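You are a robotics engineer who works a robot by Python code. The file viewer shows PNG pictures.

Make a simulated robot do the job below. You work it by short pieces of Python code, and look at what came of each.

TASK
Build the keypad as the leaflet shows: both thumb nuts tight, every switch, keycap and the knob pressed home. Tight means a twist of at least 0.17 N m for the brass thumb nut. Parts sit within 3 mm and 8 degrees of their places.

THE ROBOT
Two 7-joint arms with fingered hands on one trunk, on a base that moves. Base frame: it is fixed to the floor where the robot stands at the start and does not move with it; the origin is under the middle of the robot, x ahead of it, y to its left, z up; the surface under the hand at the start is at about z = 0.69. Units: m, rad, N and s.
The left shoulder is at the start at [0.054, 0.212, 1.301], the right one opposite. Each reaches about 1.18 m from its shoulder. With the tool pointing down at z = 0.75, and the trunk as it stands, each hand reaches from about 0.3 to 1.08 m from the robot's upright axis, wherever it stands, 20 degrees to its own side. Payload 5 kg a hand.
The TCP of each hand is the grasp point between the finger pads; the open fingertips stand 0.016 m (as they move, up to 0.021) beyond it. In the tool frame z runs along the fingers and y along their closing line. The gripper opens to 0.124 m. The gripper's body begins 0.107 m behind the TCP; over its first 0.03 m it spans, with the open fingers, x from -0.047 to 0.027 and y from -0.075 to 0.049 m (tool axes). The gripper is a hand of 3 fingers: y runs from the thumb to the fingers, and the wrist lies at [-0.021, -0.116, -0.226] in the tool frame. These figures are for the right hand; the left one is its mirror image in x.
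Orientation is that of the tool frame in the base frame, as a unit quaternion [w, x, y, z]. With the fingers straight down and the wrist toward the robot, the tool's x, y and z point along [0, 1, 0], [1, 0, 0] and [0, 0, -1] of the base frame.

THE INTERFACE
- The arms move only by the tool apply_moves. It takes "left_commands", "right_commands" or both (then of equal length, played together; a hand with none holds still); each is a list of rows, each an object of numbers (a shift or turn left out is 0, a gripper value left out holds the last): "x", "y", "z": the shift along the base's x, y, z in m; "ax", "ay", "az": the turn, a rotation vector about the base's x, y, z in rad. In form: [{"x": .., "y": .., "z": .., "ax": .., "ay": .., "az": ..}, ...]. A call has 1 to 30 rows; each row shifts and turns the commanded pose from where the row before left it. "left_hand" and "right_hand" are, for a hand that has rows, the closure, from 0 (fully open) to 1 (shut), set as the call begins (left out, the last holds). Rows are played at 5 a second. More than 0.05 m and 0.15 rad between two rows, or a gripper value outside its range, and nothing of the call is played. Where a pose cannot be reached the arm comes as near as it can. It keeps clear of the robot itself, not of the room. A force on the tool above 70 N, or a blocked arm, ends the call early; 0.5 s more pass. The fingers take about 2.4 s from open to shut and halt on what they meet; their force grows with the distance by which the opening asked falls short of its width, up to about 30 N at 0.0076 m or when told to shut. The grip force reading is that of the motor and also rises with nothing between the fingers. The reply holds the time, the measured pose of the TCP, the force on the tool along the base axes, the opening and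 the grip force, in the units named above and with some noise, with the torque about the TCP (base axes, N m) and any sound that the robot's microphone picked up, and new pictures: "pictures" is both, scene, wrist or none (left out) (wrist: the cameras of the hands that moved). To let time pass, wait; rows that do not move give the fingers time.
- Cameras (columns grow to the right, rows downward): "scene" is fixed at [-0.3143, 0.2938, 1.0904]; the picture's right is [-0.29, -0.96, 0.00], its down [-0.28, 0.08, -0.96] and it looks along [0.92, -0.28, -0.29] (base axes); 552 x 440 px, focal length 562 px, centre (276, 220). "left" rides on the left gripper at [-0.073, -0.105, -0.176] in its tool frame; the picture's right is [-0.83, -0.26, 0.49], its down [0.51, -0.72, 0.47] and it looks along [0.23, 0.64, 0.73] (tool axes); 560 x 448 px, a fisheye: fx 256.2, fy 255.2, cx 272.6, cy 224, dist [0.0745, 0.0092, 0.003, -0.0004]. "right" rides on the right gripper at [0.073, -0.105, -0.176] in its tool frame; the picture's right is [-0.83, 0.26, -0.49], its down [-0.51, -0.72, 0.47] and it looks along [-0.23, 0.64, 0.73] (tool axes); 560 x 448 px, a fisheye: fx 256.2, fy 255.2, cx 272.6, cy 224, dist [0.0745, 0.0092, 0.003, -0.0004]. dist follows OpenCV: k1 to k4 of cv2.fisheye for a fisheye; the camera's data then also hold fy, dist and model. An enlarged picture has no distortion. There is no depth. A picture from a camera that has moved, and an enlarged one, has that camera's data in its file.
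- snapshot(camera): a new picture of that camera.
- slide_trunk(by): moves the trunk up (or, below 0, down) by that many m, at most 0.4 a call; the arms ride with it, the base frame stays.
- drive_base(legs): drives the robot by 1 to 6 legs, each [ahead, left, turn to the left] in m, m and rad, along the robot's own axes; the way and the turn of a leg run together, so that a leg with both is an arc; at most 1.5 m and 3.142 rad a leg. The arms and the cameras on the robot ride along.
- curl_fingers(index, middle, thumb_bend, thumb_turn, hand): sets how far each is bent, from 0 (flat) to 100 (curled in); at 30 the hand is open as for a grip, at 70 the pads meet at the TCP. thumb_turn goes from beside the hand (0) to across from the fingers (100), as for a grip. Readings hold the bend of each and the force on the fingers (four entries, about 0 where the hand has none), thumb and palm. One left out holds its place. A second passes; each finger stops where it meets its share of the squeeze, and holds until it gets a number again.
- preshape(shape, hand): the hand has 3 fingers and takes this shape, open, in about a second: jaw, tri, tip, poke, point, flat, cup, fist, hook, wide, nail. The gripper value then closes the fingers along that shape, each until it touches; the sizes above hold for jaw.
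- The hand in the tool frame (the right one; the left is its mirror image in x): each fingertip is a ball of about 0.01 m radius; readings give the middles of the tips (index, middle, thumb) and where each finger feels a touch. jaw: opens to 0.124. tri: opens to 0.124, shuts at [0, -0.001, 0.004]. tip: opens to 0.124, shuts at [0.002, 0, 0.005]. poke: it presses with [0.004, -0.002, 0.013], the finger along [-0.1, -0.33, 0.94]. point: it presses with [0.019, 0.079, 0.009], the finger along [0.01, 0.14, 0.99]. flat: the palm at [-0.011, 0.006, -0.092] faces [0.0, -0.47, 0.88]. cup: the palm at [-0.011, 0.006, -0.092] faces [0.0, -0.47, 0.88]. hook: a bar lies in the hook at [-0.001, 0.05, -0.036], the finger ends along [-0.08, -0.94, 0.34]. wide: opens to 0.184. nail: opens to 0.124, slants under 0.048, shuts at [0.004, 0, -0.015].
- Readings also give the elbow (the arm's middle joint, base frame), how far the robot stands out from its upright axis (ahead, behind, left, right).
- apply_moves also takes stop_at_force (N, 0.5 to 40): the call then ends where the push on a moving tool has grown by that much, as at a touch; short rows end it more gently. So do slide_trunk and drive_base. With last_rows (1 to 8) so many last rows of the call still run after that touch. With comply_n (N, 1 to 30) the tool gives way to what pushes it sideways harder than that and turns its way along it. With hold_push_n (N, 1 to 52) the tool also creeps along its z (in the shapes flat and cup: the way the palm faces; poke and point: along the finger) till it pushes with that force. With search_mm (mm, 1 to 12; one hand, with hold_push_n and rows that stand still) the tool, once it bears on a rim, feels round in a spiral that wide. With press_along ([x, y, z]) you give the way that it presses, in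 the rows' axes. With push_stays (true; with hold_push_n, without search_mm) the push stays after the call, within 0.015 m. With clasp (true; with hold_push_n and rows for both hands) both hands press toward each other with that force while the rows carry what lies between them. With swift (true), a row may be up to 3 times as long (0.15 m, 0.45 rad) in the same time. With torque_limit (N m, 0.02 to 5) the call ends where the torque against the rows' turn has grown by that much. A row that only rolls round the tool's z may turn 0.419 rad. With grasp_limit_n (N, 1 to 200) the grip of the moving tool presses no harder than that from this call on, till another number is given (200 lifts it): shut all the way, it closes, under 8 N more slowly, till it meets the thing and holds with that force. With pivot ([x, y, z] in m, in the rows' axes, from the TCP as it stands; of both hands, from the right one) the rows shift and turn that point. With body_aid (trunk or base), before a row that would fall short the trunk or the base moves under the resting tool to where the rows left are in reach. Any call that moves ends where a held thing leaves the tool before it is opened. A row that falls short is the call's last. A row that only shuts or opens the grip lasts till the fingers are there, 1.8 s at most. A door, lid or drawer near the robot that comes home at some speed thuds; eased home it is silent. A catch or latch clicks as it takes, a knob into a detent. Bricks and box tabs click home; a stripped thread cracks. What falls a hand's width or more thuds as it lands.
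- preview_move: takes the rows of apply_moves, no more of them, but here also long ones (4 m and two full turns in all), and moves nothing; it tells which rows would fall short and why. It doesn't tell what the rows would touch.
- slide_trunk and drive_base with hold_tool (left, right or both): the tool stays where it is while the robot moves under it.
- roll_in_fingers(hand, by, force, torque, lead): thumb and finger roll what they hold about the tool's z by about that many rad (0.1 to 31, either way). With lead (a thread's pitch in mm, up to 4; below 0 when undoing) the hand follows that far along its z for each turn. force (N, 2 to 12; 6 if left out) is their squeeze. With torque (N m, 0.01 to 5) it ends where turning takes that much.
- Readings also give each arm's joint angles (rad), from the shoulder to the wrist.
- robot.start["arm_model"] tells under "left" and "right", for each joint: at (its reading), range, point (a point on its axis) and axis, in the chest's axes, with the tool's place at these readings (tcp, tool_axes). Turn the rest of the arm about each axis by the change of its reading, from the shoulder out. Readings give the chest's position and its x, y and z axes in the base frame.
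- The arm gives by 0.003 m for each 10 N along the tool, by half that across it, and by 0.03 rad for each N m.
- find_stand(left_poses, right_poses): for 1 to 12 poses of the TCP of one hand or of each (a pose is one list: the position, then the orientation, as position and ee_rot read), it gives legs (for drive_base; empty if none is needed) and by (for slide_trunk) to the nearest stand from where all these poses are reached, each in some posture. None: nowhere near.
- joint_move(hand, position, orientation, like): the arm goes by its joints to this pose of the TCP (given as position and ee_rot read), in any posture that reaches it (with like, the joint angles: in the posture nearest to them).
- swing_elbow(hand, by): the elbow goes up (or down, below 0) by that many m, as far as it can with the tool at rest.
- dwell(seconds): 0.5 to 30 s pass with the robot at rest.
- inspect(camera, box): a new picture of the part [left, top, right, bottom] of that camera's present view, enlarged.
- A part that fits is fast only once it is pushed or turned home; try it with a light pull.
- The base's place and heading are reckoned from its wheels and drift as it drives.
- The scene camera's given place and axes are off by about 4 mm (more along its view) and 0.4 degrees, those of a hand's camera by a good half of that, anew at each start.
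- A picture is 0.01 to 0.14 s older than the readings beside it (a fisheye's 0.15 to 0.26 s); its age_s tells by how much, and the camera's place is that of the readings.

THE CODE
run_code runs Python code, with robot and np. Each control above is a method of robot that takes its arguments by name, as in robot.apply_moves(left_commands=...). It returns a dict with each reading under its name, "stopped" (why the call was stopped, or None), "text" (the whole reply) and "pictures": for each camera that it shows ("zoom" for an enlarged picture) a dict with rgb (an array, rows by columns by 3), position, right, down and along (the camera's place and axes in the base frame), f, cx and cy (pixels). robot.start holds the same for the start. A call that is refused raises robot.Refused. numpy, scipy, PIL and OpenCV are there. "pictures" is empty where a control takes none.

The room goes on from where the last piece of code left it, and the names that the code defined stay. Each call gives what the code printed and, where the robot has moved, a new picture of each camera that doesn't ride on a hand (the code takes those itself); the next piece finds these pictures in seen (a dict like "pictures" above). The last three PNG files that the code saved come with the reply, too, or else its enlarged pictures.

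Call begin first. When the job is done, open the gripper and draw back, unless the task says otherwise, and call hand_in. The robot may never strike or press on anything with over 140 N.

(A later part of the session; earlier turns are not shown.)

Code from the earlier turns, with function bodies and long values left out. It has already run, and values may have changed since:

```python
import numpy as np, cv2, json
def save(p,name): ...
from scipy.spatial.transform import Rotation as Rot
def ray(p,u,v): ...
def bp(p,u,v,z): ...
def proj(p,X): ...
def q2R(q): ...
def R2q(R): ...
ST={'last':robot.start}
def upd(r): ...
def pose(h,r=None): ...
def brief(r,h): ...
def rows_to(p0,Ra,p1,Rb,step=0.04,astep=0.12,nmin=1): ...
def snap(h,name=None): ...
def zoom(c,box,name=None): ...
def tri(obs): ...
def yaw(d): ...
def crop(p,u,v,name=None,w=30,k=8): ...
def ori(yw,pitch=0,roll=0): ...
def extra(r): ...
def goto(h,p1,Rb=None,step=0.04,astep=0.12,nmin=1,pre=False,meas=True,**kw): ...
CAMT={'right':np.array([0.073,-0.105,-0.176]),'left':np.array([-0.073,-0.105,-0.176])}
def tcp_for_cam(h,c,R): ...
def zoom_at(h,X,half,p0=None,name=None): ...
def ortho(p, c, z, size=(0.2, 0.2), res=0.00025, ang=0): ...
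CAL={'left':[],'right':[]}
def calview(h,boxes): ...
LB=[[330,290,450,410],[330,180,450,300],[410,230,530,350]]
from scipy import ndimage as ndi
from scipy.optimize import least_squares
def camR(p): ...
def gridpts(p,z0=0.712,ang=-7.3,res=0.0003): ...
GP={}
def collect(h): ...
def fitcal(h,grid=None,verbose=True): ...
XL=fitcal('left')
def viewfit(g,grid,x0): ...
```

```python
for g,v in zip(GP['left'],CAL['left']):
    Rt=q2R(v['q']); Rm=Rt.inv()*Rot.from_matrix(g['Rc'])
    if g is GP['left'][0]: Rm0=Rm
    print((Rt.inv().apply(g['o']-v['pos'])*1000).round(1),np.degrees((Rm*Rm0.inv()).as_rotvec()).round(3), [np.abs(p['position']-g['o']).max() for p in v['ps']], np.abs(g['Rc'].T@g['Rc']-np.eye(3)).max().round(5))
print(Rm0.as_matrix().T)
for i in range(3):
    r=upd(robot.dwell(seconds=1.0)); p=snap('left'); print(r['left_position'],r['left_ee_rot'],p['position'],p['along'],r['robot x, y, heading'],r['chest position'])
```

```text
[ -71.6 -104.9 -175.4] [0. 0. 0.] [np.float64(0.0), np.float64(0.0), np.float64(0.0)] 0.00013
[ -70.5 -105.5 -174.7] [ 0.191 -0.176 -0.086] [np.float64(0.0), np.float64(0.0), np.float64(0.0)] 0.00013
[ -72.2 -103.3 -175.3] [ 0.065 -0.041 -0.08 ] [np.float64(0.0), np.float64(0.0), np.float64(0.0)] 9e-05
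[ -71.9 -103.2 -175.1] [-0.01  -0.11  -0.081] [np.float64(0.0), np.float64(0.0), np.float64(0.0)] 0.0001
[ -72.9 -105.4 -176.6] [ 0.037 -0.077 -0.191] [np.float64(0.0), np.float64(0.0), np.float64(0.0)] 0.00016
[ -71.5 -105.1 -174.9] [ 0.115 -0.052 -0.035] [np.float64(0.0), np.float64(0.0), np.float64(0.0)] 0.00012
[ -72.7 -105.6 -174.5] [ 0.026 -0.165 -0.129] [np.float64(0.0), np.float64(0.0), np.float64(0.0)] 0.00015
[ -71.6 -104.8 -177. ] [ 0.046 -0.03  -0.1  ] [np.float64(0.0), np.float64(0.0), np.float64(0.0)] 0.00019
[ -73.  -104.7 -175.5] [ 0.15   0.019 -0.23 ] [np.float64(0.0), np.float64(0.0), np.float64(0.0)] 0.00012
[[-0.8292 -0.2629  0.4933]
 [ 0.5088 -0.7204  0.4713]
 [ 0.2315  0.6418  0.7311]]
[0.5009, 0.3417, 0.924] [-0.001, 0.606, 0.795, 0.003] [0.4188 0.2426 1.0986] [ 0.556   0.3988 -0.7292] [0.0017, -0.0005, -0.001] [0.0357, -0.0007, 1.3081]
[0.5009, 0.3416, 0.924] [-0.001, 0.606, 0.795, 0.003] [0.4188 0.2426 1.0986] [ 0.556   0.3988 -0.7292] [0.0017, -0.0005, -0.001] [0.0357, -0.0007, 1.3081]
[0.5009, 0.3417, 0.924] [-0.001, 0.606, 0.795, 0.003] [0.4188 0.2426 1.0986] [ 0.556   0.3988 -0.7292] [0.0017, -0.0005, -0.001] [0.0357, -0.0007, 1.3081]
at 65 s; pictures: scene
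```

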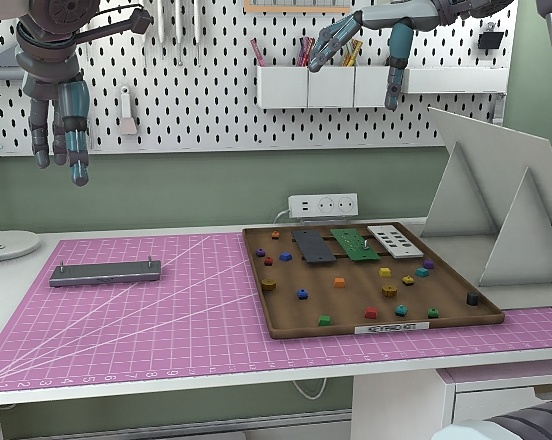

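```python
GP0={'left':[dict(g) for g in GP['left']]}
Rm_all=Rot.from_quat([ (q2R(v['q']).inv()*Rot.from_matrix(g['Rc'])).as_quat() for g,v in zip(GP0['left'],CAL['left'])]).mean()
for g,v in zip(GP['left'],CAL['left']):
    Rt=q2R(v['q']); g['o']=v['pos']+Rt.apply([-0.0720,-0.1047,-0.1754]); g['Rc']=(Rt*Rm_all).as_matrix()
XL2=fitcal('left')
for g,v in zip(GP['left'],CAL['left']):
    x,e=viewfit(g,XL2[6:],XL2[:6])
    print('res',e.round(3),' world diff',(g['Rc']@(x[:3]-XL2[:3])*1000).round(2),np.degrees(g['Rc']@(x[3:]-XL2[3:6])).round(3))
```

```text
[-1.873   0.3453  3.107 ] [ 0.104   0.1866 -0.2053] 0.6909371288989072 -9.061442047812944 [ 3.5496  6.1324 25.3831 25.3769]
[(0.16, 0.25), (0.06, 0.18)]
[(0.39, 0.42), (-0.03, 0.29)]
[(-0.25, 0.25), (0.69, 0.69)]
[(-0.02, 0.17), (0.56, 0.56)]
[(0.14, 0.18), (-0.15, 0.19)]
[(-0.15, 0.16), (-0.53, 0.53)]
[(1.28, 1.28), (0.03, 0.17)]
[(0.06, 0.16), (-0.03, 0.16)]
[(-0.41, 0.41), (0.03, 0.16)]
res 0.103  world diff [-0.19 -1.37 -0.34] [ 0.253 -0.042 -0.159]
res 0.096  world diff [-0.41 -0.69 -0.95] [ 0.056 -0.002  0.285]
res 0.102  world diff [-0.4  -0.41 -0.54] [-0.073 -0.131 -0.05 ]
res 0.095  world diff [-1.33  0.95 -0.65] [-0.316 -0.259 -0.084]
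res 0.108  world diff [-2.04  1.76 -0.47] [-0.219 -0.246  0.054]
res 0.126  world diff [-0.2   0.84 -0.82] [-0.084 -0.108 -0.011]
res 0.156  world diff [-2.43  0.96 -1.45] [-0.194 -0.161  0.098]
res 0.108  world diff [-0.09 -1.51  0.53] [ 0.303  0.016 -0.007]
res 0.101  world diff [ 0.89 -2.52  0.57] [0.317 0.078 0.073]
at 65 s; pictures: none, as the robot has not moved
```

```python
r=goto('left',[0.50,0.30,0.76],ori(0)); brief(r,'left')
def gridphase(p):
    P=gridpts(p); an=XL2[7]; X=P[:,:2]-[0.5,0.25]
    s=np.where(P[:,3]==0,X[:,0]*np.cos(an)+X[:,1]*np.sin(an),-X[:,0]*np.sin(an)+X[:,1]*np.cos(an))
    ph=[np.angle(np.exp(2j*np.pi*s[P[:,3]==a]/0.0254).mean())/2/np.pi*0.0254 for a in(0,1)]
    return np.array([ph[0]*np.cos(an)-ph[1]*np.sin(an),ph[0]*np.sin(an)+ph[1]*np.cos(an)])
box=[320,240,420,340]
r=upd(robot.dwell(seconds=0.5)); p0=zoom('left',box,'z.png'); g0=gridphase(p0); t0=np.array(r['left_position']); cum=np.zeros(3)
for d in [(0.5,0),(0.5,0),(0.5,0),(0,0.5),(0,0.5),(-0.5,0),(-0.5,0),(0,-0.5),(0,-0.5),(3,0),(0,3),(-3.5,-3),(0,0)]:
    r=upd(robot.apply_moves(left_commands=[dict(x=d[0]/1000,y=d[1]/1000),dict(),dict()])); cum[:2]+=d
    p=zoom('left',box); q=dict(p0); q['rgb']=p['rgb']
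    print('cmd',cum[:2],'true',((g0-gridphase(q))*1000).round(2),'read',((np.array(r['left_position'])-t0)*1000).round(1),'cam',((p['position']-p0['position'])*1000).round(1),r['left_ee_rot'])
```

```text
left t 66.3 p [0.4984 0.3004 0.7616] rv [-0.2  0.2 -0.6] F [0.7, 0.3, 0.9] T [-0.02, 0.0, -0.01] gap 0.1235 gf 0.1 stop None
cmd [0.5 0. ] true [ 0.53 -0.49] read [ 1.3  0.3 -0.7] cam [-0.8 -1.7 -0.8] [0.001, 0.71, 0.704, -0.002]
cmd [1. 0.] true [ 1.19 -0.91] read [ 3.5  0.1 -0.5] cam [ 1.3 -1.7 -0.8] [0.001, 0.71, 0.704, -0.002]
cmd [1.5 0. ] true [ 1.27 -0.7 ] read [ 3.4  0.2 -0.5] cam [ 1.2 -1.6 -0.8] [0.001, 0.71, 0.704, -0.002]
cmd [1.5 0.5] true [2.47 0.02] read [ 3.1 -1.2 -1.3] cam [ 2.2  0.3 -0.7] [0.001, 0.71, 0.704, -0.002]
cmd [1.5 1. ] true [ 2.54 -0.01] read [ 4.1 -1.4  1.1] cam [2.4 0.8 0.2] [0.001, 0.71, 0.704, -0.002]
cmd [1. 1.] true [ 1.63 -0.67] read [ 2.2 -0.1  0.6] cam [ 0.8 -1.1  0. ] [0.001, 0.71, 0.704, -0.002]
cmd [0.5 1. ] true [ 1.6  -0.65] read [ 2.2 -0.1  0.6] cam [ 0.9 -1.1  0. ] [0.001, 0.71, 0.704, -0.002]
cmd [0.5 0.5] true [ 0.87 -1.86] read [ 1.7 -2.6 -0.1] cam [ 0.4 -2.3 -1.1] [0.001, 0.71, 0.704, -0.002]
cmd [0.5 0. ] true [ 1.3 -1.6] read [ 2.2 -0.9  0.7] cam [ 1.4 -1.8 -0.9] [0.001, 0.71, 0.704, -0.002]
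cmd [3.5 0. ] true [ 3.57 -1.25] read [ 5.5 -1.8  0.1] cam [ 4.  -0.3  0.7] [0.001, 0.71, 0.704, -0.003]
cmd [3.5 3. ] true [3.93 2.53] read [5.7 4.2 0.5] cam [ 4.4  2.7 -1.3] [0.001, 0.71, 0.704, -0.002]
cmd [0. 0.] true [ 0.24 -1.09] read [ 1.7 -0.8 -1.6] cam [ 1.1 -0.6 -0.8] [0.001, 0.71, 0.704, -0.002]
cmd [0. 0.] true [ 0.09 -1.22] read [ 1.8 -0.7 -1.6] cam [ 1.2 -0.5 -0.8] [0.001, 0.71, 0.704, -0.002]
at 76 s; pictures: scene, z.png
```

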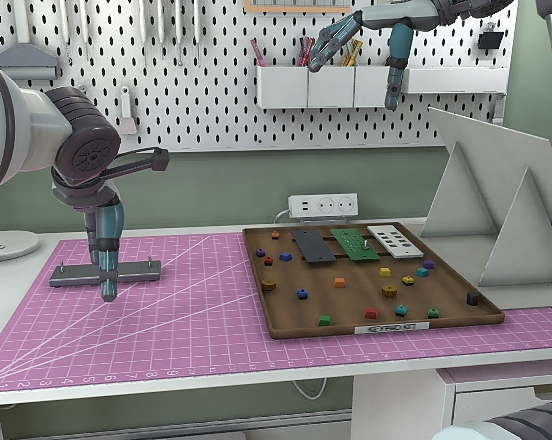

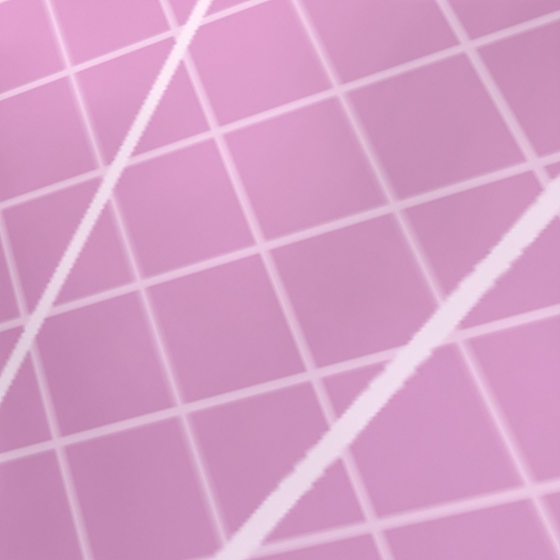

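```python
calview('left',LB)
r=goto('left',[0.50,0.33,0.86],ori(-20)); r=goto('left',[0.50,0.50,0.92],ori(-20)); brief(r,'left')
RB=[[110,290,230,410],[110,180,230,300],[30,230,150,350]]
r=goto('right',[0.55,0.0,0.92],ori(45),step=0.03,astep=0.1); brief(r,'right'); print(r['right_elbow'])
views=[([0.45,0.17,1.0],ori(45)),([0.48,0.16,0.98],ori(90)),([0.46,0.18,1.10],ori(70)),([0.42,0.16,1.0],ori(40,18)),([0.42,0.18,0.98],ori(10)),([0.42,0.22,1.08],ori(0)),([0.42,0.18,1.03],ori(20,0,15))]
for c,Rt in views:
    t=tcp_for_cam('right',c,Rt); print(t); 
    goto('right',t,Rt,pre=True)
```

```text
left t 79.0 p [0.4994 0.5034 0.9182] rv [  0.2   0.4 -20.4] F [0.0, 0.9, 0.2] T [0.03, 0.0, 0.02] gap 0.1235 gf 0.1 stop None
right t 81.3 p [ 0.5499 -0.0002  0.9206] rv [ 0.1 -0.1 44.8] F [0.2, -0.4, -0.7] T [0.0, 0.02, 0.0] gap 0.1239 gf 0.0 stop None
[0.4546, -0.4594, 1.3982]
[0.5759 0.1926 0.824 ]
right hand would fall short: row 2, 3, 4, 5, 6 (row 2: joint 1, 2 at its end (1 is at the shoulder); short by 0.013 m and 0.0 rad; another posture of the arm reaches the last pose; with body_aid the robot looks for a place from which the rows are in reach)
right fingertips at the last pose, as now bent (base frame): [[0.617, 0.25, 0.82], [0.636, 0.233, 0.819], [0.523, 0.142, 0.822]]
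[0.553 0.265 0.804]
right hand would fall short: row 2, 3, 4, 5, 6, 7, 8 (row 2: joint 1, 2 at its end (1 is at the shoulder); short by 0.005 m and 0.017 rad; another posture of the arm reaches the last pose; with body_aid the robot looks for a place from which the rows are in reach)
right fingertips at the last pose, as now bent (base frame): [[0.542, 0.337, 0.8], [0.567, 0.338, 0.799], [0.551, 0.194, 0.801]]
[0.5645 0.2537 0.924 ]
right hand would fall short: row 3, 4, 5, 6, 7 (row 3: joint 1, 2 at its end (1 is at the shoulder); short by 0.037 m and 0.07 rad; another posture of the arm reaches the last pose; with body_aid the robot looks for a place from which the rows are in reach)
right fingertips at the last pose, as now bent (base frame): [[0.578, 0.325, 0.92], [0.602, 0.317, 0.919], [0.538, 0.187, 0.922]]
[0.5851 0.2032 0.8651]
right hand would fall short: row 2, 3, 4, 5, 6 (row 2: joint 1, 2 at its end (1 is at the shoulder); short by 0.004 m and 0.0 rad; another posture of the arm reaches the last pose; with body_aid the robot looks for a place from which the rows are in reach)
right fingertips at the last pose, as now bent (base frame): [[0.63, 0.255, 0.883], [0.647, 0.237, 0.882], [0.531, 0.161, 0.84]]
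[0.5361 0.1263 0.804 ]
right hand would fall short: row 2, 3, 4, 5, 6 (row 2: joint 1, 2 at its end (1 is at the shoulder); short by 0.008 m and 0.035 rad; another posture of the arm reaches the last pose; with body_aid the robot looks for a place from which the rows are in reach)
right fingertips at the last pose, as now bent (base frame): [[0.602, 0.149, 0.8], [0.608, 0.124, 0.799], [0.463, 0.115, 0.802]]
[0.525 0.147 0.904]
right hand would fall short: row 3, 4, 5, 6, 7 (row 3: joint 1, 2 at its end (1 is at the shoulder); short by 0.02 m and 0.105 rad; another posture of the arm reaches the last pose; with body_aid the robot looks for a place from which the rows are in reach)
right fingertips at the last pose, as now bent (base frame): [[0.594, 0.157, 0.9], [0.595, 0.132, 0.899], [0.451, 0.148, 0.901]]
[0.5272 0.1925 0.8411]
right hand would fall short: row 2, 3, 4, 5, 6 (row 2: joint 1, 2 at its end (1 is at the shoulder); short by 0.007 m and 0.017 rad; another posture of the arm reaches the last pose; with body_aid the robot looks for a place from which the rows are in reach)
right fingertips at the last pose, as now bent (base frame): [[0.588, 0.227, 0.84], [0.598, 0.205, 0.832], [0.457, 0.169, 0.839]]
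at 81 s; pictures: scene, 178_zoom.png, 179_zoom.png, 180_zoom.png
```

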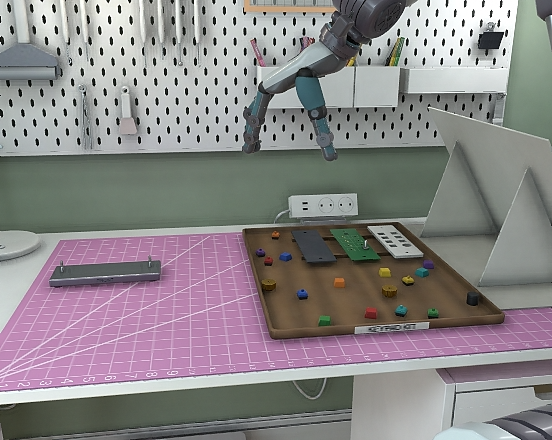

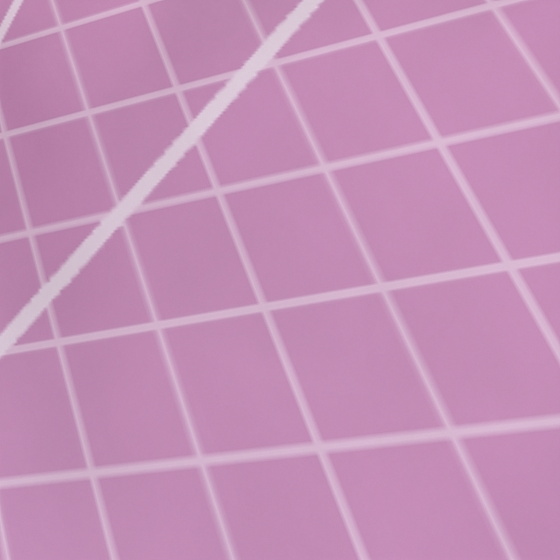

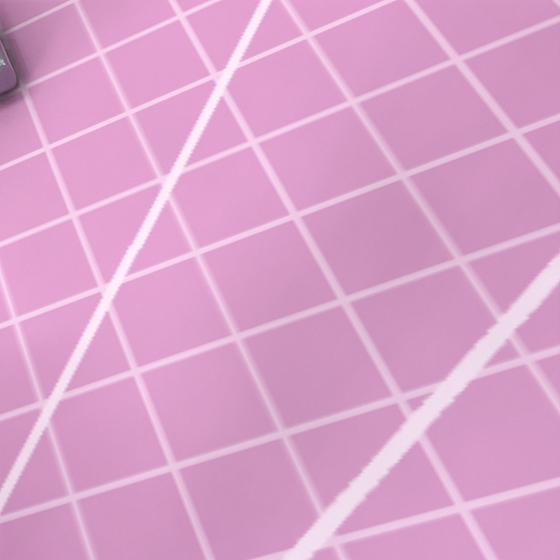

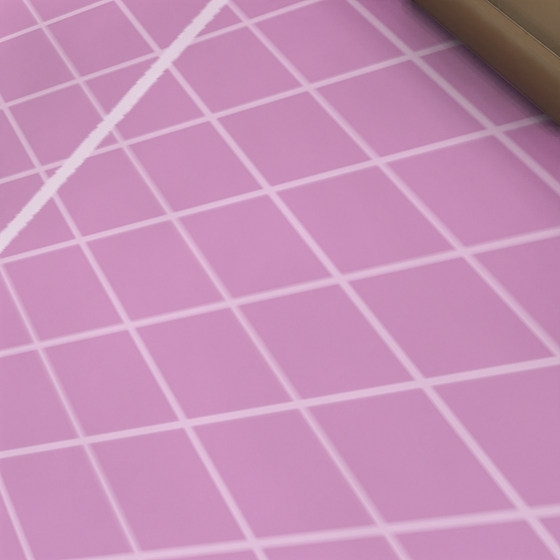

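```python
print(r['right_joint angles'])
r=upd(robot.swing_elbow(hand='right',by=-0.22)); print(r['right_elbow'],r['right_joint angles']); extra(r)
for c,Rt in views:
    t=tcp_for_cam('right',c,Rt); goto('right',t,Rt,pre=True)
```

```text
[-0.897, 2.541, 0.829, 2.236, 0.618, -0.654, 1.375]
[0.4295, -0.5103, 1.3041] [-1.164, 2.407, 1.127, 2.231, 0.733, -0.815, 1.075]
  ! right hand out of reach, approached as far as the arm can: row 1
right hand would fall short: row 2, 3, 4, 5, 6 (row 2: joint 1, 2 at its end (1 is at the shoulder); short by 0.013 m and 0.0 rad; another posture of the arm reaches the last pose; with body_aid the robot looks for a place from which the rows are in reach)
right fingertips at the last pose, as now bent (base frame): [[0.617, 0.25, 0.82], [0.636, 0.233, 0.819], [0.523, 0.142, 0.822]]
right hand would fall short: row 2, 3, 4, 5, 6, 7, 8 (row 2: joint 1, 2 at its end (1 is at the shoulder); short by 0.005 m and 0.017 rad; another posture of the arm reaches the last pose; with body_aid the robot looks for a place from which the rows are in reach)
right fingertips at the last pose, as now bent (base frame): [[0.542, 0.337, 0.8], [0.567, 0.338, 0.799], [0.551, 0.194, 0.801]]
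right hand would fall short: row 3, 4, 5, 6, 7 (row 3: joint 1, 2 at its end (1 is at the shoulder); short by 0.037 m and 0.07 rad; another posture of the arm reaches the last pose; with body_aid the robot looks for a place from which the rows are in reach)
right fingertips at the last pose, as now bent (base frame): [[0.578, 0.325, 0.92], [0.602, 0.317, 0.919], [0.538, 0.187, 0.922]]
right hand would fall short: row 2, 3, 4, 5, 6 (row 2: joint 1, 2 at its end (1 is at the shoulder); short by 0.004 m and 0.0 rad; another posture of the arm reaches the last pose; with body_aid the robot looks for a place from which the rows are in reach)
right fingertips at the last pose, as now bent (base frame): [[0.63, 0.255, 0.883], [0.647, 0.237, 0.883], [0.531, 0.161, 0.841]]
right hand would fall short: row 2, 3, 4, 5, 6 (row 2: joint 1, 2 at its end (1 is at the shoulder); short by 0.008 m and 0.035 rad; another posture of the arm reaches the last pose; with body_aid the robot looks for a place from which the rows are in reach)
right fingertips at the last pose, as now bent (base frame): [[0.602, 0.149, 0.8], [0.608, 0.124, 0.799], [0.463, 0.115, 0.802]]
right hand would fall short: row 3, 4, 5, 6, 7 (row 3: joint 1, 2 at its end (1 is at the shoulder); short by 0.02 m and 0.105 rad; another posture of the arm reaches the last pose; with body_aid the robot looks for a place from which the rows are in reach)
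right fingertips at the last pose, as now bent (base frame): [[0.594, 0.157, 0.9], [0.595, 0.132, 0.899], [0.451, 0.148, 0.901]]
right hand would fall short: row 2, 3, 4, 5, 6 (row 2: joint 1, 2 at its end (1 is at the shoulder); short by 0.007 m and 0.017 rad; another posture of the arm reaches the last pose; with body_aid the robot looks for a place from which the rows are in reach)
right fingertips at the last pose, as now bent (base frame): [[0.588, 0.227, 0.84], [0.598, 0.205, 0.832], [0.457, 0.169, 0.839]]
at 83 s; pictures: scene
```

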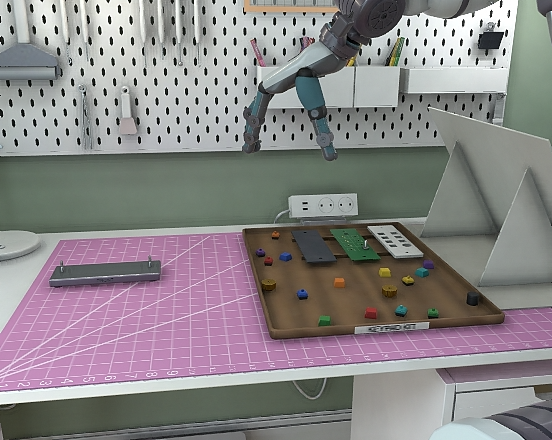

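```python
AM=robot.start['arm_model']
def fk(h,q,r=None):
    r=r or ST['last']; m=AM[h]
    R=Rot.identity(); t=np.zeros(3); pts=[]
    for i in range(7):
        P=np.array(m['point'][i]); a=np.array(m['axis'][i]); a=a/np.linalg.norm(a)
        pts.append(R.apply(P)+t)
        Ri=Rot.from_rotvec(a*(q[i]-m['at'][i]))
        t=t+R.apply(P-Ri.apply(P)); R=R*Ri
    pts.append(R.apply(m['tcp'])+t)
    C=np.array(r['chest axes']).T; c=np.array(r['chest position'])
    return np.array(pts)@C.T+c, Rot.from_matrix(C@R.as_matrix()@np.array(m['tool_axes']).T)
def ik(h,p,R,q0,w=0.02,elbow=None):
    lo,hi=np.array(AM[h]['range']).T
    def res(q):
        P,Rq=fk(h,q); o=[(P[-1]-p)*10,(Rq*R.inv()).as_rotvec()*3,(q-q0)*w]
        if elbow is not None: o.append([(P[3][2]-elbow)*1.0])
        return np.concatenate(o)
    return least_squares(res,np.clip(q0,lo+1e-3,hi-1e-3),bounds=(lo,hi)).x
qn=np.array(r['right_joint angles']); P,Rq=fk('right',qn); print(P, r['right_position'])
pt,Rt=pose('right')
qa=ik('right',pt,Rt,np.array([1.2,0.5,-1.2,2.2,0.9,-1.3,0.8]),elbow=1.12); print(qa,fk('right',qa)[0][[3,5,7]])
for s in np.linspace(0,1,11):
    P,Rq=fk('right',qn+(qa-qn)*s); print(round(s,1),P[3].round(2),P[5].round(2),P[7].round(2))
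```

```text
[[ 0.0534 -0.1274  1.303 ]
 [ 0.0534 -0.2111  1.303 ]
 [ 0.1598 -0.3073  1.3075]
 [ 0.4305 -0.5077  1.3036]
 [ 0.4705 -0.3791  1.2478]
 [ 0.4817 -0.0967  1.1463]
 [ 0.5052 -0.0733  1.1024]
 [ 0.549   0.0004  0.921 ]] [0.5499, -0.0002, 0.9205]
[ 1.3838  0.7839 -1.3455  2.2287  0.7758 -1.1337  0.6681] [[ 0.3672 -0.5243  1.1195]
 [ 0.4826 -0.0974  1.1457]
 [ 0.5499 -0.0002  0.9205]]
0.0 [ 0.43 -0.51  1.3 ] [ 0.48 -0.1   1.15] [0.55 0.   0.92]
0.1 [ 0.37 -0.57  1.37] [ 0.5  -0.2   1.17] [ 0.6  -0.16  0.94]
0.2 [ 0.28 -0.62  1.41] [ 0.5  -0.3   1.19] [ 0.62 -0.3   0.97]
0.3 [ 0.2  -0.66  1.41] [ 0.48 -0.38  1.2 ] [ 0.6  -0.41  0.98]
0.4 [ 0.13 -0.68  1.37] [ 0.45 -0.43  1.19] [ 0.56 -0.47  0.97]
0.5 [ 0.09 -0.69  1.3 ] [ 0.44 -0.45  1.16] [ 0.54 -0.47  0.93]
0.6 [ 0.09 -0.68  1.23] [ 0.43 -0.43  1.13] [ 0.53 -0.42  0.9 ]
0.7 [ 0.12 -0.66  1.16] [ 0.45 -0.37  1.11] [ 0.55 -0.33  0.87]
0.8 [ 0.19 -0.63  1.11] [ 0.47 -0.29  1.1 ] [ 0.56 -0.21  0.88]
0.9 [ 0.28 -0.58  1.09] [ 0.49 -0.19  1.12] [ 0.56 -0.1   0.9 ]
1.0 [ 0.37 -0.52  1.12] [ 0.48 -0.1   1.15] [ 0.55 -0.    0.92]
at 83 s; pictures: none, as the robot has not moved
```

```python
for t,y in [([0.55,-0.10,0.99],35),([0.53,-0.25,1.04],25),([0.48,-0.36,1.04],25)]:
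    r=goto('right',t,ori(y),step=0.02,astep=0.06); brief(r,'right'); print(r['right_elbow'],r['right_joint angles'])
    if r['stopped']: break
def plan_flip(ez):
    qn=np.array(ST['last']['right_joint angles']); pt,Rt=pose('right')
    q0=qn.copy(); q0[0]=1.2;q0[1]=1.2;q0[2]=-0.9
    qa=ik('right',pt,Rt,q0,elbow=ez); print(qa,fk('right',qa)[0][[3,5,7]].ravel())
    for s in np.linspace(0,1,6):
        P,Rq=fk('right',qn+(qa-qn)*s); print(round(s,1),P[3].round(2),P[5].round(2),P[7].round(2))
    return qa
qa=plan_flip(1.22)
```

```text
right t 85.3 p [ 0.5487 -0.1002  0.9898] rv [-0.2 -0.4 35.3] F [-0.3, -0.2, 0.0] T [-0.02, -0.01, -0.02] gap 0.1239 gf 0.0 stop None
[0.3559, -0.5725, 1.3953] [-0.798, 2.231, 0.895, 2.361, 0.834, -0.77, 1.159]
right t 87.5 p [ 0.5305 -0.2496  1.0402] rv [ 0.5  0.2 24.7] F [-0.2, 0.2, 0.1] T [0.02, -0.01, 0.01] gap 0.1239 gf 0.0 stop None
[0.1818, -0.6708, 1.3605] [-0.501, 1.819, 0.74, 2.417, 1.096, -0.845, 0.819]
right t 89.3 p [ 0.4796 -0.3605  1.0405] rv [ 0.2  0.2 24.9] F [-0.5, 0.5, 0.5] T [0.01, 0.0, -0.01] gap 0.1239 gf 0.0 stop None
[0.025, -0.6885, 1.2355] [-0.417, 1.377, 0.754, 2.412, 1.267, -1.028, 0.312]
[-0.2642  1.3411  0.6288  2.4106  1.264  -1.0793  0.2951] [ 0.0252 -0.6828  1.2139  0.3844 -0.429   1.2662  0.4797 -0.3604  1.0405]
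0.0 [ 0.02 -0.69  1.24] [ 0.38 -0.43  1.27] [ 0.48 -0.36  1.04]
0.2 [ 0.02 -0.69  1.23] [ 0.38 -0.43  1.27] [ 0.48 -0.36  1.04]
0.4 [ 0.02 -0.69  1.23] [ 0.38 -0.43  1.27] [ 0.48 -0.36  1.04]
0.6 [ 0.02 -0.68  1.22] [ 0.38 -0.43  1.27] [ 0.48 -0.36  1.04]
0.8 [ 0.02 -0.68  1.22] [ 0.38 -0.43  1.27] [ 0.48 -0.36  1.04]
1.0 [ 0.03 -0.68  1.21] [ 0.38 -0.43  1.27] [ 0.48 -0.36  1.04]
at 89 s; pictures: scene
```

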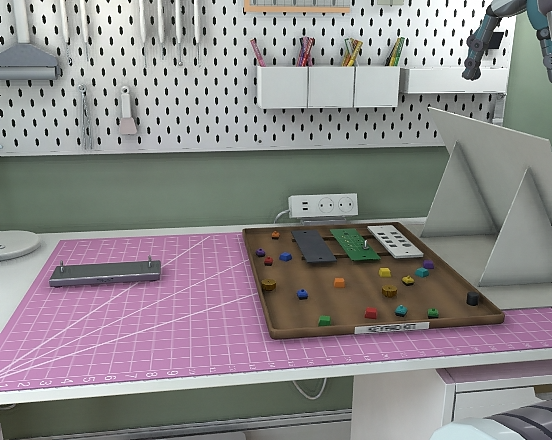

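```python
def segdist(a,b,c,d,n=25):
    s=np.linspace(0,1,n)[:,None]; A=a+(b-a)*s;B=np.array(c)+(np.array(d)-c)*s
    return np.linalg.norm(A[:,None]-B[None],axis=2).min()
OBS={'stand':([0.32,-0.315,0.953],[0.74,-0.375,0.953]),'lampR':([0.53,-0.60,1.29],[0.62,-0.42,1.31]),'lampL':([0.77,0.45,1.3],[0.70,0.1,1.32])}
def clear(h,q=None):
    P,_=fk(h,np.array(ST['last'][h+'_joint angles']) if q is None else q)
    return {k:round(float(min(segdist(P[i],P[j],np.array(v[0]),v[1]) for i,j in[(1,3),(3,5),(5,7)])),2) for k,v in OBS.items()}
def st(h):
    r=ST['last']; brief(r,h); print('   elbow',r[h+'_elbow'],r[h+'_joint angles'],clear(h))
r=upd(robot.swing_elbow(hand='right',by=-0.12)); st('right')
for t,y in [([0.53,-0.25,1.04],25),([0.55,-0.10,1.02],35),([0.55,0.02,0.98],45)]:
    r=goto('right',t,ori(y),step=0.02,astep=0.06); st('right')
    if r['stopped'] or clear('right')['stand']<0.15: break
```

```text
right t 91.2 p [ 0.48   -0.3606  1.0409] rv [ 0.   0.3 24.9] F [0.2, -1.0, 0.2] T [0.01, -0.03, 0.01] gap 0.1239 gf 0.0 stop None
   elbow [0.0311, -0.6583, 1.1238] [0.065, 1.162, 0.424, 2.414, 1.23, -1.292, 0.222] {'stand': 0.09, 'lampR': 0.21, 'lampL': 0.58}
right t 93.1 p [ 0.5292 -0.2495  1.0393] rv [-0.2 -0.1 25.3] F [-0.4, -0.1, -0.3] T [-0.01, -0.03, 0.03] gap 0.1239 gf 0.0 stop None
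   elbow [0.1712, -0.6324, 1.1018] [0.744, 1.1, -0.302, 2.417, 1.038, -1.398, 0.482] {'stand': 0.13, 'lampR': 0.22, 'lampL': 0.47}
at 93 s; pictures: scene
```

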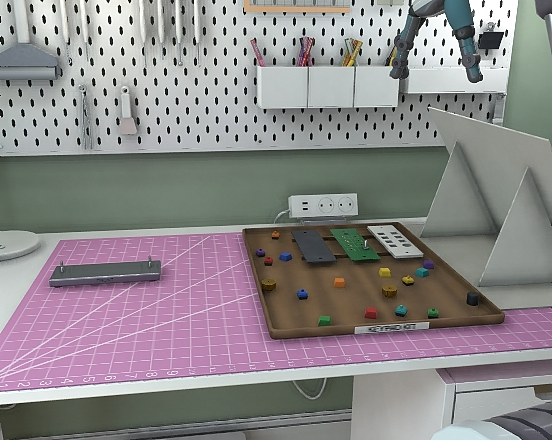

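```python
def clear(h,q=None):
    P,_=fk(h,np.array(ST['last'][h+'_joint angles']) if q is None else q)
    return {k:[round(float(min(segdist(P[i],P[j],np.array(v[0]),v[1]) for i,j in[(1,3),(3,5)])),2),round(float(segdist(P[5],P[7],np.array(v[0]),v[1])),2)] for k,v in OBS.items()}
for t,y in [([0.55,-0.12,1.02],35),([0.55,-0.02,0.99],45),([0.56,0.08,0.96],45)]:
    r=goto('right',t,ori(y),step=0.02,astep=0.06); st('right')
    if r['stopped'] or clear('right')['stand'][0]<0.14: break
```

```text
right t 94.8 p [ 0.5497 -0.1166  1.0207] rv [-0.1 -0.1 34.8] F [-0.4, 0.2, 0.0] T [-0.02, -0.01, 0.0] gap 0.1239 gf 0.0 stop None
   elbow [0.2762, -0.5381, 1.0282] [0.967, 0.791, -0.581, 2.368, 0.897, -1.541, 0.454] {'stand': [0.18, 0.24], 'lampR': [0.27, 0.27], 'lampL': [0.39, 0.37]}
right t 96.5 p [ 0.5495 -0.0205  0.9898] rv [-0.1  0.2 44.8] F [0.7, 0.6, 1.1] T [0.0, 0.02, 0.02] gap 0.1239 gf 0.1 stop None
   elbow [0.3222, -0.4695, 0.994] [1.023, 0.614, -0.745, 2.288, 0.827, -1.532, 0.367] {'stand': [0.11, 0.31], 'lampR': [0.31, 0.34], 'lampL': [0.33, 0.32]}
at 97 s; pictures: scene
```

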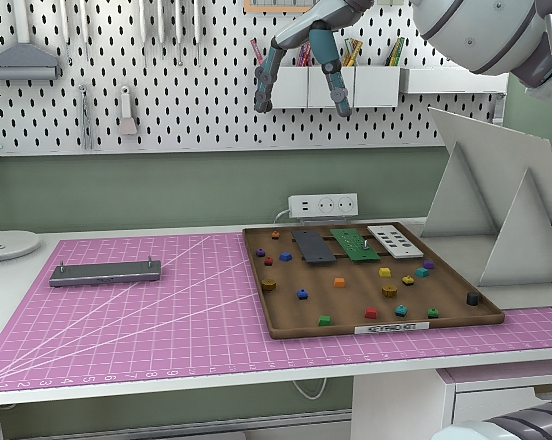

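```python
r=upd(robot.swing_elbow(hand='right',by=0.16)); st('right')
def safe_goto_right(t,Rt,seg=0.08,emin=1.10):
    p0,Ra=pose('right'); n=int(np.ceil(max(np.linalg.norm(np.array(t)-p0)/seg,(Rt*Ra.inv()).magnitude()/0.35,1e-6)))
    rv=(Rt*Ra.inv()).as_rotvec()
    for i in range(1,n+1):
        r=goto('right',p0+(np.array(t)-p0)*i/n,Rot.from_rotvec(rv*i/n)*Ra,step=0.025,astep=0.09)
        if r['stopped'] or 'out of reach' in r['text']: return False
        c=clear('right')
        if c['stand'][0]<0.17 and r['right_elbow'][2]<emin+0.05:
            upd(robot.swing_elbow(hand='right',by=0.06))
        c=clear('right')
        if c['stand'][0]<0.12 or min(c['lampR'])<0.13: print('too near',c); return False
    return True
ok=safe_goto_right([0.56,0.10,0.95],ori(45)); st('right')
views=[([0.46,0.18,1.10],ori(70)),([0.48,0.16,1.0],ori(90)),([0.45,0.17,1.0],ori(45))]
for c,Rt in views:
    if not ok: break
    ok=safe_goto_right(tcp_for_cam('right',c,Rt),Rt); st('right')
    calview('right',RB)
```

```text
right t 98.3 p [ 0.5496 -0.0206  0.9898] rv [ 0.1  0.2 44.8] F [0.2, -0.9, -0.4] T [0.03, -0.02, 0.02] gap 0.1239 gf 0.0 stop None
   elbow [0.3666, -0.5414, 1.1464] [1.435, 0.826, -1.234, 2.286, 0.922, -1.216, 0.627] {'stand': [0.22, 0.31], 'lampR': [0.23, 0.34], 'lampL': [0.33, 0.32]}
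right t 101.6 p [0.557  0.1003 0.9494] rv [-0.1 -0.2 45.3] F [-0.3, 0.2, 0.5] T [-0.02, 0.01, 0.02] gap 0.1239 gf 0.0 stop None
   elbow [0.4478, -0.4393, 1.1553] [1.576, 0.567, -1.482, 2.152, 0.785, -1.189, 0.841] {'stand': [0.21, 0.4], 'lampR': [0.21, 0.46], 'lampL': [0.27, 0.27]}
right t 104.2 p [0.5645 0.2532 0.925 ] rv [-0.1  0.3 69.9] F [-0.2, -0.4, -0.6] T [0.02, 0.0, -0.01] gap 0.1239 gf 0.1 stop None
   elbow [0.5003, -0.3001, 1.1514] [1.616, 0.267, -1.539, 1.822, 1.025, -0.99, 0.394] {'stand': [0.2, 0.52], 'lampR': [0.23, 0.58], 'lampL': [0.23, 0.23]}
right t 106.8 p [0.5512 0.2655 0.8225] rv [ 0.1  0.3 89.8] F [-0.4, 0.6, -0.1] T [-0.04, 0.06, -0.01] gap 0.1239 gf 0.0 stop None
   elbow [0.4898, -0.2809, 1.1168] [1.543, 0.22, -1.637, 1.637, 1.269, -0.812, -0.152] {'stand': [0.17, 0.5], 'lampR': [0.27, 0.63], 'lampL': [0.3, 0.3]}
right t 112.8 p [0.5771 0.1941 0.8252] rv [-0.2 -0.6 45. ] F [0.1, 0.1, -0.2] T [-0.02, 0.03, 0.0] gap 0.1239 gf 0.1 stop None
   elbow [0.5017, -0.3311, 1.1672] [1.665, 0.321, -1.831, 1.871, 0.616, -0.955, 1.098] {'stand': [0.21, 0.44], 'lampR': [0.21, 0.59], 'lampL': [0.32, 0.33]}
at 113 s; pictures: scene, 233_zoom.png, 234_zoom.png, 235_zoom.png
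```

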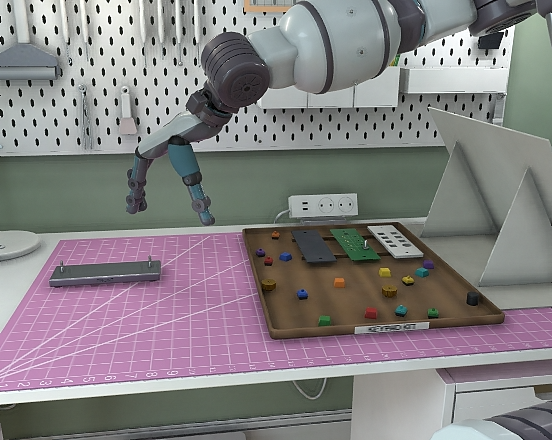

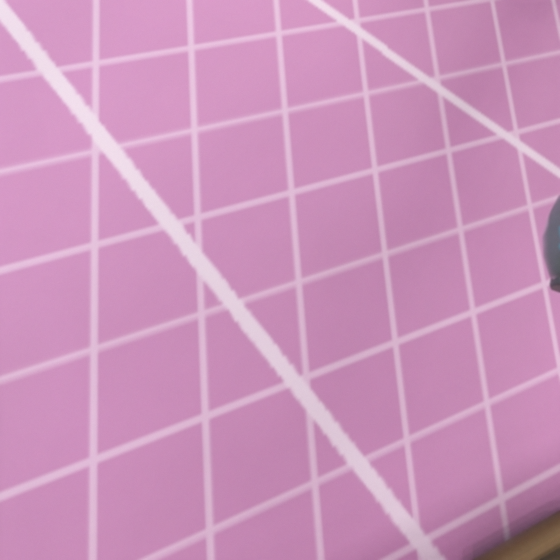

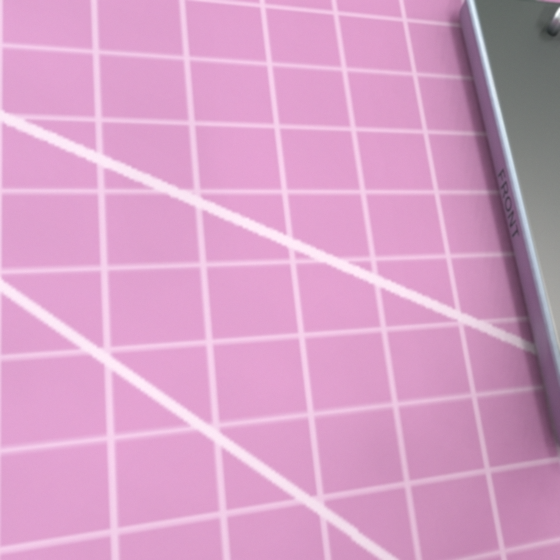

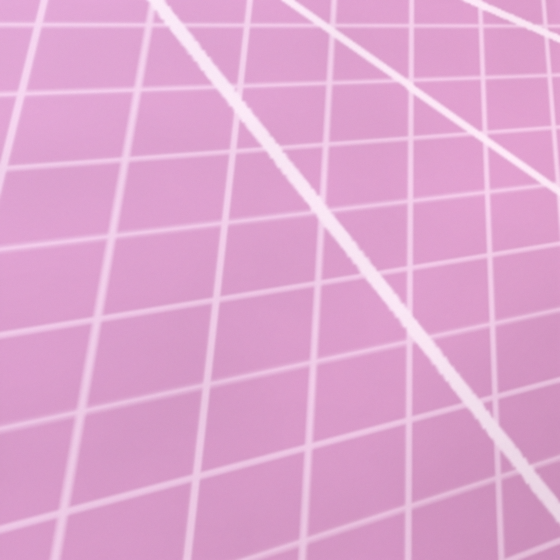

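```python
views=[([0.42,0.18,1.0],ori(15)),([0.42,0.17,1.03],ori(40,15))]
for c,Rt in views:
    if not ok: break
    ok=safe_goto_right(tcp_for_cam('right',c,Rt),Rt); st('right')
    calview('right',RB)
ok=safe_goto_right([0.53,0.0,0.98],ori(30)); st('right')
r=goto('left',[0.56,0.42,0.97],ori(-50,30),step=0.025,astep=0.08); st('left')
L5=snap('left','l.png')
```

```text
right t 116.8 p [0.54   0.1364 0.8239] rv [ 0.   0.2 15.1] F [0.2, 0.7, -1.3] T [0.02, 0.0, -0.01] gap 0.1239 gf 0.0 stop None
   elbow [0.4977, -0.3357, 1.1782] [1.693, 0.328, -1.915, 2.037, 0.499, -1.347, 1.702] {'stand': [0.22, 0.42], 'lampR': [0.2, 0.6], 'lampL': [0.36, 0.38]}
right t 119.6 p [0.5823 0.2071 0.8866] rv [  5.1 -14.6  40. ] F [0.1, -0.3, 1.4] T [0.0, 0.06, -0.02] gap 0.1239 gf 0.1 stop None
   elbow [0.507, -0.3349, 1.2154] [1.777, 0.333, -1.929, 2.016, 0.278, -0.99, 1.496] {'stand': [0.25, 0.43], 'lampR': [0.17, 0.58], 'lampL': [0.33, 0.34]}
too near {'stand': [0.3, 0.37], 'lampR': [0.12, 0.45], 'lampL': [0.32, 0.32]}
right t 123.1 p [0.5486 0.0683 0.9518] rv [ 2.  -4.9 33.2] F [0.5, 0.4, -0.8] T [0.01, -0.04, -0.03] gap 0.1239 gf 0.0 stop None
   elbow [0.471, -0.4495, 1.303] [1.969, 0.581, -1.951, 2.267, 0.583, -1.054, 1.45] {'stand': [0.3, 0.37], 'lampR': [0.12, 0.45], 'lampL': [0.32, 0.32]}
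left t 126.2 p [0.5607 0.4192 0.968 ] rv [-13.  -28.2 -48.7] F [-0.2, 0.4, -1.3] T [-0.01, -0.01, 0.01] gap 0.1236 gf 0.0 stop None
   elbow [0.0433, 0.6933, 1.2866] [1.955, 1.656, -2.026, 1.946, 2.88, -0.501, -1.702] {'stand': [0.69, 0.76], 'lampR': [0.85, 0.91], 'lampL': [0.41, 0.38]}
at 126 s; pictures: scene, l.png
```

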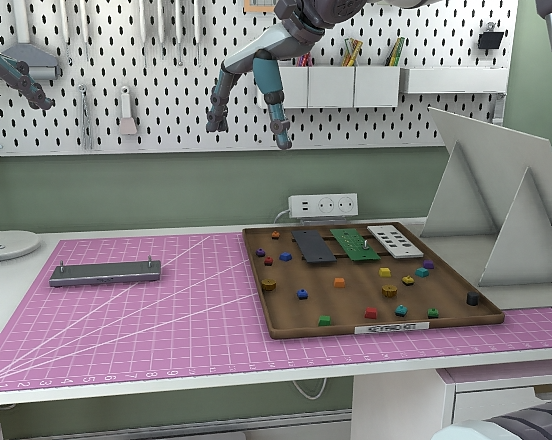

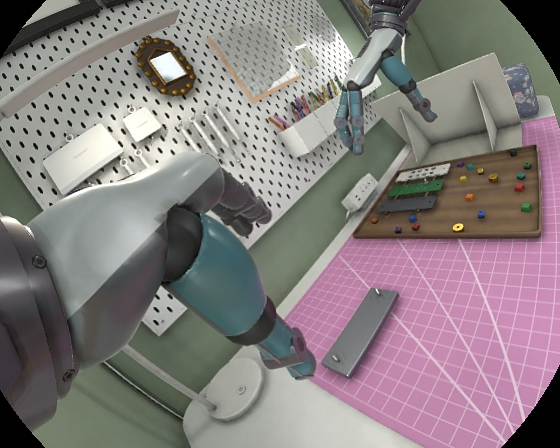

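```python
r=upd(robot.swing_elbow(hand='right',by=-0.17)); st('right'); extra(r)
r=goto('left',[0.52,0.45,0.92],ori(-20),step=0.025,astep=0.08); st('left')
r=upd(robot.swing_elbow(hand='left',by=-0.2)); st('left'); extra(r)
```

```text
right t 127.9 p [0.549  0.0679 0.9524] rv [ 2.  -4.9 33.2] F [0.3, 0.1, 0.4] T [0.02, -0.02, -0.03] gap 0.1239 gf 0.1 stop None
   elbow [0.4268, -0.4676, 1.1336] [1.508, 0.635, -1.466, 2.267, 0.574, -1.283, 1.079] {'stand': [0.19, 0.37], 'lampR': [0.22, 0.46], 'lampL': [0.32, 0.32]}
left t 130.4 p [0.5215 0.4492 0.9218] rv [ -0.2   0.1 -19.8] F [0.8, -0.2, 0.3] T [0.03, -0.04, -0.03] gap 0.1236 gf 0.0 stop None
   elbow [0.042, 0.6897, 1.2985] [1.646, 1.667, -1.662, 2.168, 1.176, -0.607, 0.312] {'stand': [0.68, 0.79], 'lampR': [0.85, 0.95], 'lampL': [0.39, 0.39]}
left t 133.4 p [0.5213 0.4487 0.9223] rv [ -0.2  -0.1 -20. ] F [-0.8, -0.6, 0.7] T [-0.01, 0.01, -0.03] gap 0.1236 gf 0.1 stop None
   elbow [0.0254, 0.6869, 1.2407] [2.608, 1.744, -2.538, 2.164, 1.178, -0.744, 0.22] {'stand': [0.68, 0.79], 'lampR': [0.85, 0.95], 'lampL': [0.39, 0.39]}
  ! left hand out of reach, approached as far as the arm can: row 1
at 133 s; pictures: scene
```

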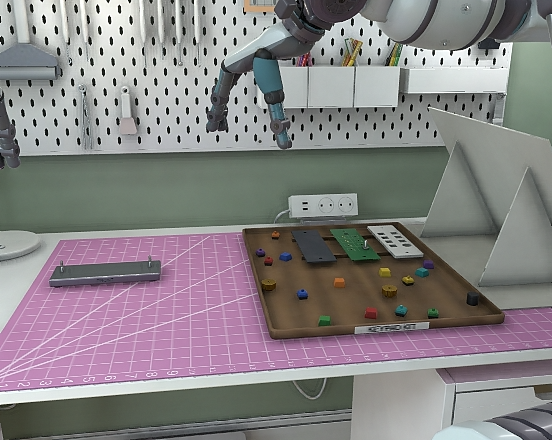

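```python
r=upd(robot.swing_elbow(hand='left',by=0.06)); st('left'); extra(r)
r=goto('left',[0.57,0.33,0.90],ori(-20),step=0.025,astep=0.08); st('left')
if r['left_joint angles'][1]<1.5:
    r=upd(robot.swing_elbow(hand='left',by=-0.25)); st('left'); extra(r)
```

```text
left t 136.3 p [0.5234 0.4496 0.9242] rv [ -0.2  -0.6 -19.8] F [1.6, -0.2, 2.7] T [0.01, 0.18, -0.04] gap 0.1236 gf 0.0 stop None
   elbow [0.0414, 0.6889, 1.29] [1.99, 1.662, -2.018, 2.155, 1.161, -0.621, 0.3] {'stand': [0.69, 0.79], 'lampR': [0.85, 0.95], 'lampL': [0.39, 0.39]}
left t 138.0 p [0.5665 0.3289 0.8948] rv [ -0.2   0.7 -20.2] F [-1.2, -0.1, 0.2] T [0.0, -0.01, -0.01] gap 0.1236 gf 0.1 stop None
   elbow [0.176, 0.6742, 1.2947] [1.972, 1.379, -2.077, 2.187, 0.829, -0.674, 0.798] {'stand': [0.69, 0.67], 'lampR': [0.84, 0.84], 'lampL': [0.34, 0.34]}
left t 142.6 p [0.5666 0.3292 0.8948] rv [  0.1   0.6 -20.4] F [-0.6, -0.2, 0.1] T [-0.01, -0.02, 0.01] gap 0.1236 gf 0.0 stop None
   elbow [0.0903, 0.6135, 1.0501] [0.367, 1.004, -0.166, 2.18, 0.864, -1.166, 0.267] {'stand': [0.69, 0.68], 'lampR': [0.85, 0.84], 'lampL': [0.34, 0.34]}
at 143 s; pictures: scene
```

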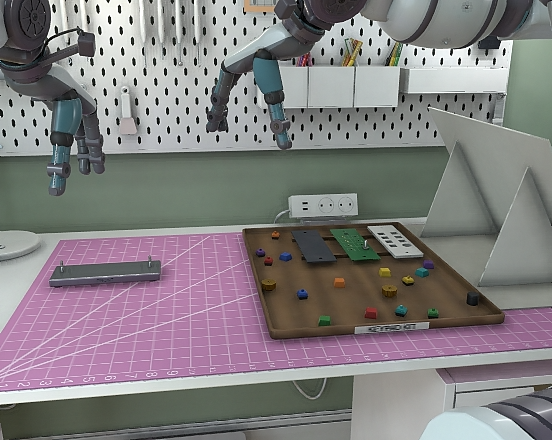

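```python
for t,y in [([0.55,-0.03,1.0],35),([0.54,-0.14,1.04],30),([0.52,-0.25,1.05],25),([0.48,-0.35,1.05],25)]:
    r=goto('right',t,ori(y),step=0.025,astep=0.08); st('right')
    c=clear('right')
    if r['stopped'] or c['stand'][0]<0.13 or min(c['lampR'])<0.15: break
collect('left'); collect('right')
MNT={}
for h in ('left','right'):
    Rm=Rot.from_quat([(q2R(v['q']).inv()*Rot.from_matrix(g['Rc'])).as_quat() for g,v in zip(GP[h],CAL[h])]).mean()
    MNT[h]=dict(Rg=Rm,tg=np.mean([q2R(v['q']).inv().apply(g['o']-v['pos']) for g,v in zip(GP[h],CAL[h])],0))
    print(h,MNT[h]['tg'])
VV=[(h,g,v) for h in ('left','right') for g,v in zip(GP[h],CAL[h])]
rs=np.random.RandomState(0)
SUB=[rs.choice(len(g['ax']),min(400,len(g['ax'])),replace=False) for h,g,v in VV]
def model(x,k):
    h,g,v=VV[k]; m=x[:6] if h=='left' else x[6:12]; G=x[12:17]; e=x[17+6*k:23+6*k]
    Rt=Rot.from_rotvec(e[3:])*q2R(v['q'])
    pos=0.5*(v['pos']+g['o']-q2R(v['q']).apply(CAMT[h]))+e[:3]
    o=pos+Rt.apply(CAMT[h]+m[:3]); Rc=(Rt*Rot.from_rotvec(m[3:])*MNT[h]['Rg']).as_matrix()
    d=g['dc'][SUB[k]]@Rc.T; X=(o+d*((G[0]-o[2])/d[:,2])[:,None])[:,:2]-[0.5,0.25]; an=G[1]; ax=g['ax'][SUB[k]]
    return np.where(ax==0,X[:,0]*np.cos(an)+X[:,1]*np.sin(an)-G[2],-X[:,0]*np.sin(an)+X[:,1]*np.cos(an)-G[3]),ax
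x=np.zeros(17+6*len(VV)); x[12:17]=[0.691,XL2[7],XL2[8],XL2[9],0.0254]
for it in range(2):
    IDX=[np.round(model(x,k)[0]/x[16]) for k in range(len(VV))]
    def res(x):
        o=[]
        for k in range(len(VV)):
            e=(model(x,k)[0]-IDX[k]*x[16])*1000; o.append(np.sign(e)*np.sqrt(2*0.04*(np.sqrt(1+e*e/0.04)-1))/0.5)
        E=x[17:].reshape(-1,6); o+= [(E[:,:3]/0.0005).ravel(),(E[:,3:]/0.0007).ravel(),x[[0,1,2,6,7,8]]/0.003]
        return np.concatenate(o)
    sol=least_squares(res,x,x_scale=0.001,max_nfev=15); x=sol.x
print(x[:3]*1000,np.degrees(x[3:6]),x[6:9]*1000,np.degrees(x[9:12]),x[12],np.degrees(x[13]),x[14:17]*1000)
print((x[17:].reshape(-1,6)*1000).round(1))
print([np.median(np.abs(model(x,k)[0]-IDX[k]*x[16])*1000).round(2) for k in range(len(VV))])
print(np.sqrt(np.diag(np.linalg.inv(sol.jac.T@sol.jac)))[:17]*1000)
XC=x.copy()
```

```text
right t 144.2 p [ 0.5491 -0.0286  0.998 ] rv [ 0.2 -0.2 34.9] F [-0.4, 1.2, -0.1] T [-0.05, -0.05, -0.01] gap 0.1239 gf 0.1 stop None
   elbow [0.3772, -0.5479, 1.1895] [1.581, 0.846, -1.388, 2.33, 0.845, -1.239, 0.904] {'stand': [0.25, 0.31], 'lampR': [0.19, 0.35], 'lampL': [0.33, 0.33]}
right t 145.8 p [ 0.5391 -0.14    1.0423] rv [ 0.1  0.1 30. ] F [-0.4, 0.6, 0.6] T [-0.04, 0.01, 0.03] gap 0.1239 gf 0.0 stop None
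   elbow [0.285, -0.6268, 1.2398] [1.635, 1.121, -1.328, 2.412, 1.004, -1.182, 0.822] {'stand': [0.31, 0.22], 'lampR': [0.22, 0.27], 'lampL': [0.41, 0.38]}
right t 147.3 p [ 0.521  -0.2484  1.0493] rv [-0.2 -0.1 24.9] F [0.9, 0.3, -0.4] T [-0.01, 0.02, -0.04] gap 0.1239 gf 0.2 stop None
   elbow [0.1675, -0.6758, 1.2707] [1.59, 1.395, -1.276, 2.438, 1.094, -1.066, 0.702] {'stand': [0.32, 0.14], 'lampR': [0.22, 0.22], 'lampL': [0.5, 0.47]}
right t 148.9 p [ 0.4805 -0.3495  1.0495] rv [ 0.   0.3 24.9] F [0.3, 0.0, 1.1] T [-0.04, -0.01, -0.05] gap 0.1239 gf 0.0 stop None
   elbow [0.0405, -0.6894, 1.3176] [1.6, 1.686, -1.33, 2.426, 1.285, -0.876, 0.408] {'stand': [0.34, 0.1], 'lampR': [0.21, 0.21], 'lampL': [0.61, 0.57]}
0 1340; 1 970; 2 1112; 3 1077; 4 1988; 5 1474; 6 1278; 7 1001; 8 2025; 9 790; 0 1790; 1 1230; 2 1151; 3 1128; 4 1393; left [-0.072  -0.1046 -0.1755]
right [ 0.0719 -0.1044 -0.1764]
[1.6013 1.7759 1.0517] [-0.1537 -0.1649 -0.1085] [ 0.0463 -4.0377 -4.2428] [ 0.054  -0.2426 -0.2143] 0.6930839776390653 -8.978220471400942 [ 3.2803  5.9664 25.3017]
[[ 0.1 -0.1 -0.2  0.5  0.4 -2.4]
 [-0.1 -0.4 -0.3 -0.3  0.5  3.2]
 [-0.  -0.2  0.1 -0.2  0.1 -0.7]
 [-0.  -0.3  0.3 -0.8 -0.3 -1.3]
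 [ 0.   0.1 -0.5 -0.5 -0.4  0.4]
 [ 0.7  0.1  0.2 -0.5 -0.  -0.6]
 [-0.7  0.1 -0.1 -0.4  0.3  0.4]
 [-0.3  0.3  0.1  0.2  0.2 -0.4]
 [-0.1  0.3  0.2  0.3  0.8  0.8]
 [-0.1 -0.4  0.4 -0.2  0.2  0.6]
 [ 0.4 -0.3  0.4  0.4 -0.3 -0.6]
 [ 0.6  0.2  0.4  0.7 -0.5  1. ]
 [-0.1  0.6  0.1  0.2  0.1  0.2]
 [ 0.6  0.1  0.   0.   0.2 -0.3]
 [-1.1 -0.1 -1.1 -0.4  1.1 -0.1]]
[np.float64(0.12), np.float64(0.12), np.float64(0.1), np.float64(0.11), np.float64(0.12), np.float64(0.13), np.float64(0.15), np.float64(0.1), np.float64(0.12), np.float64(0.13), np.float64(0.11), np.float64(0.12), np.float64(0.09), np.float64(0.1), np.float64(0.1)]
[0.4093 0.3832 0.9847 0.4403 0.5974 2.2453 0.4671 0.4394 1.0063 0.6029 0.7667 2.2687 1.1737 2.2387 0.2471 0.2493 0.0632]
at 149 s; pictures: scene
```

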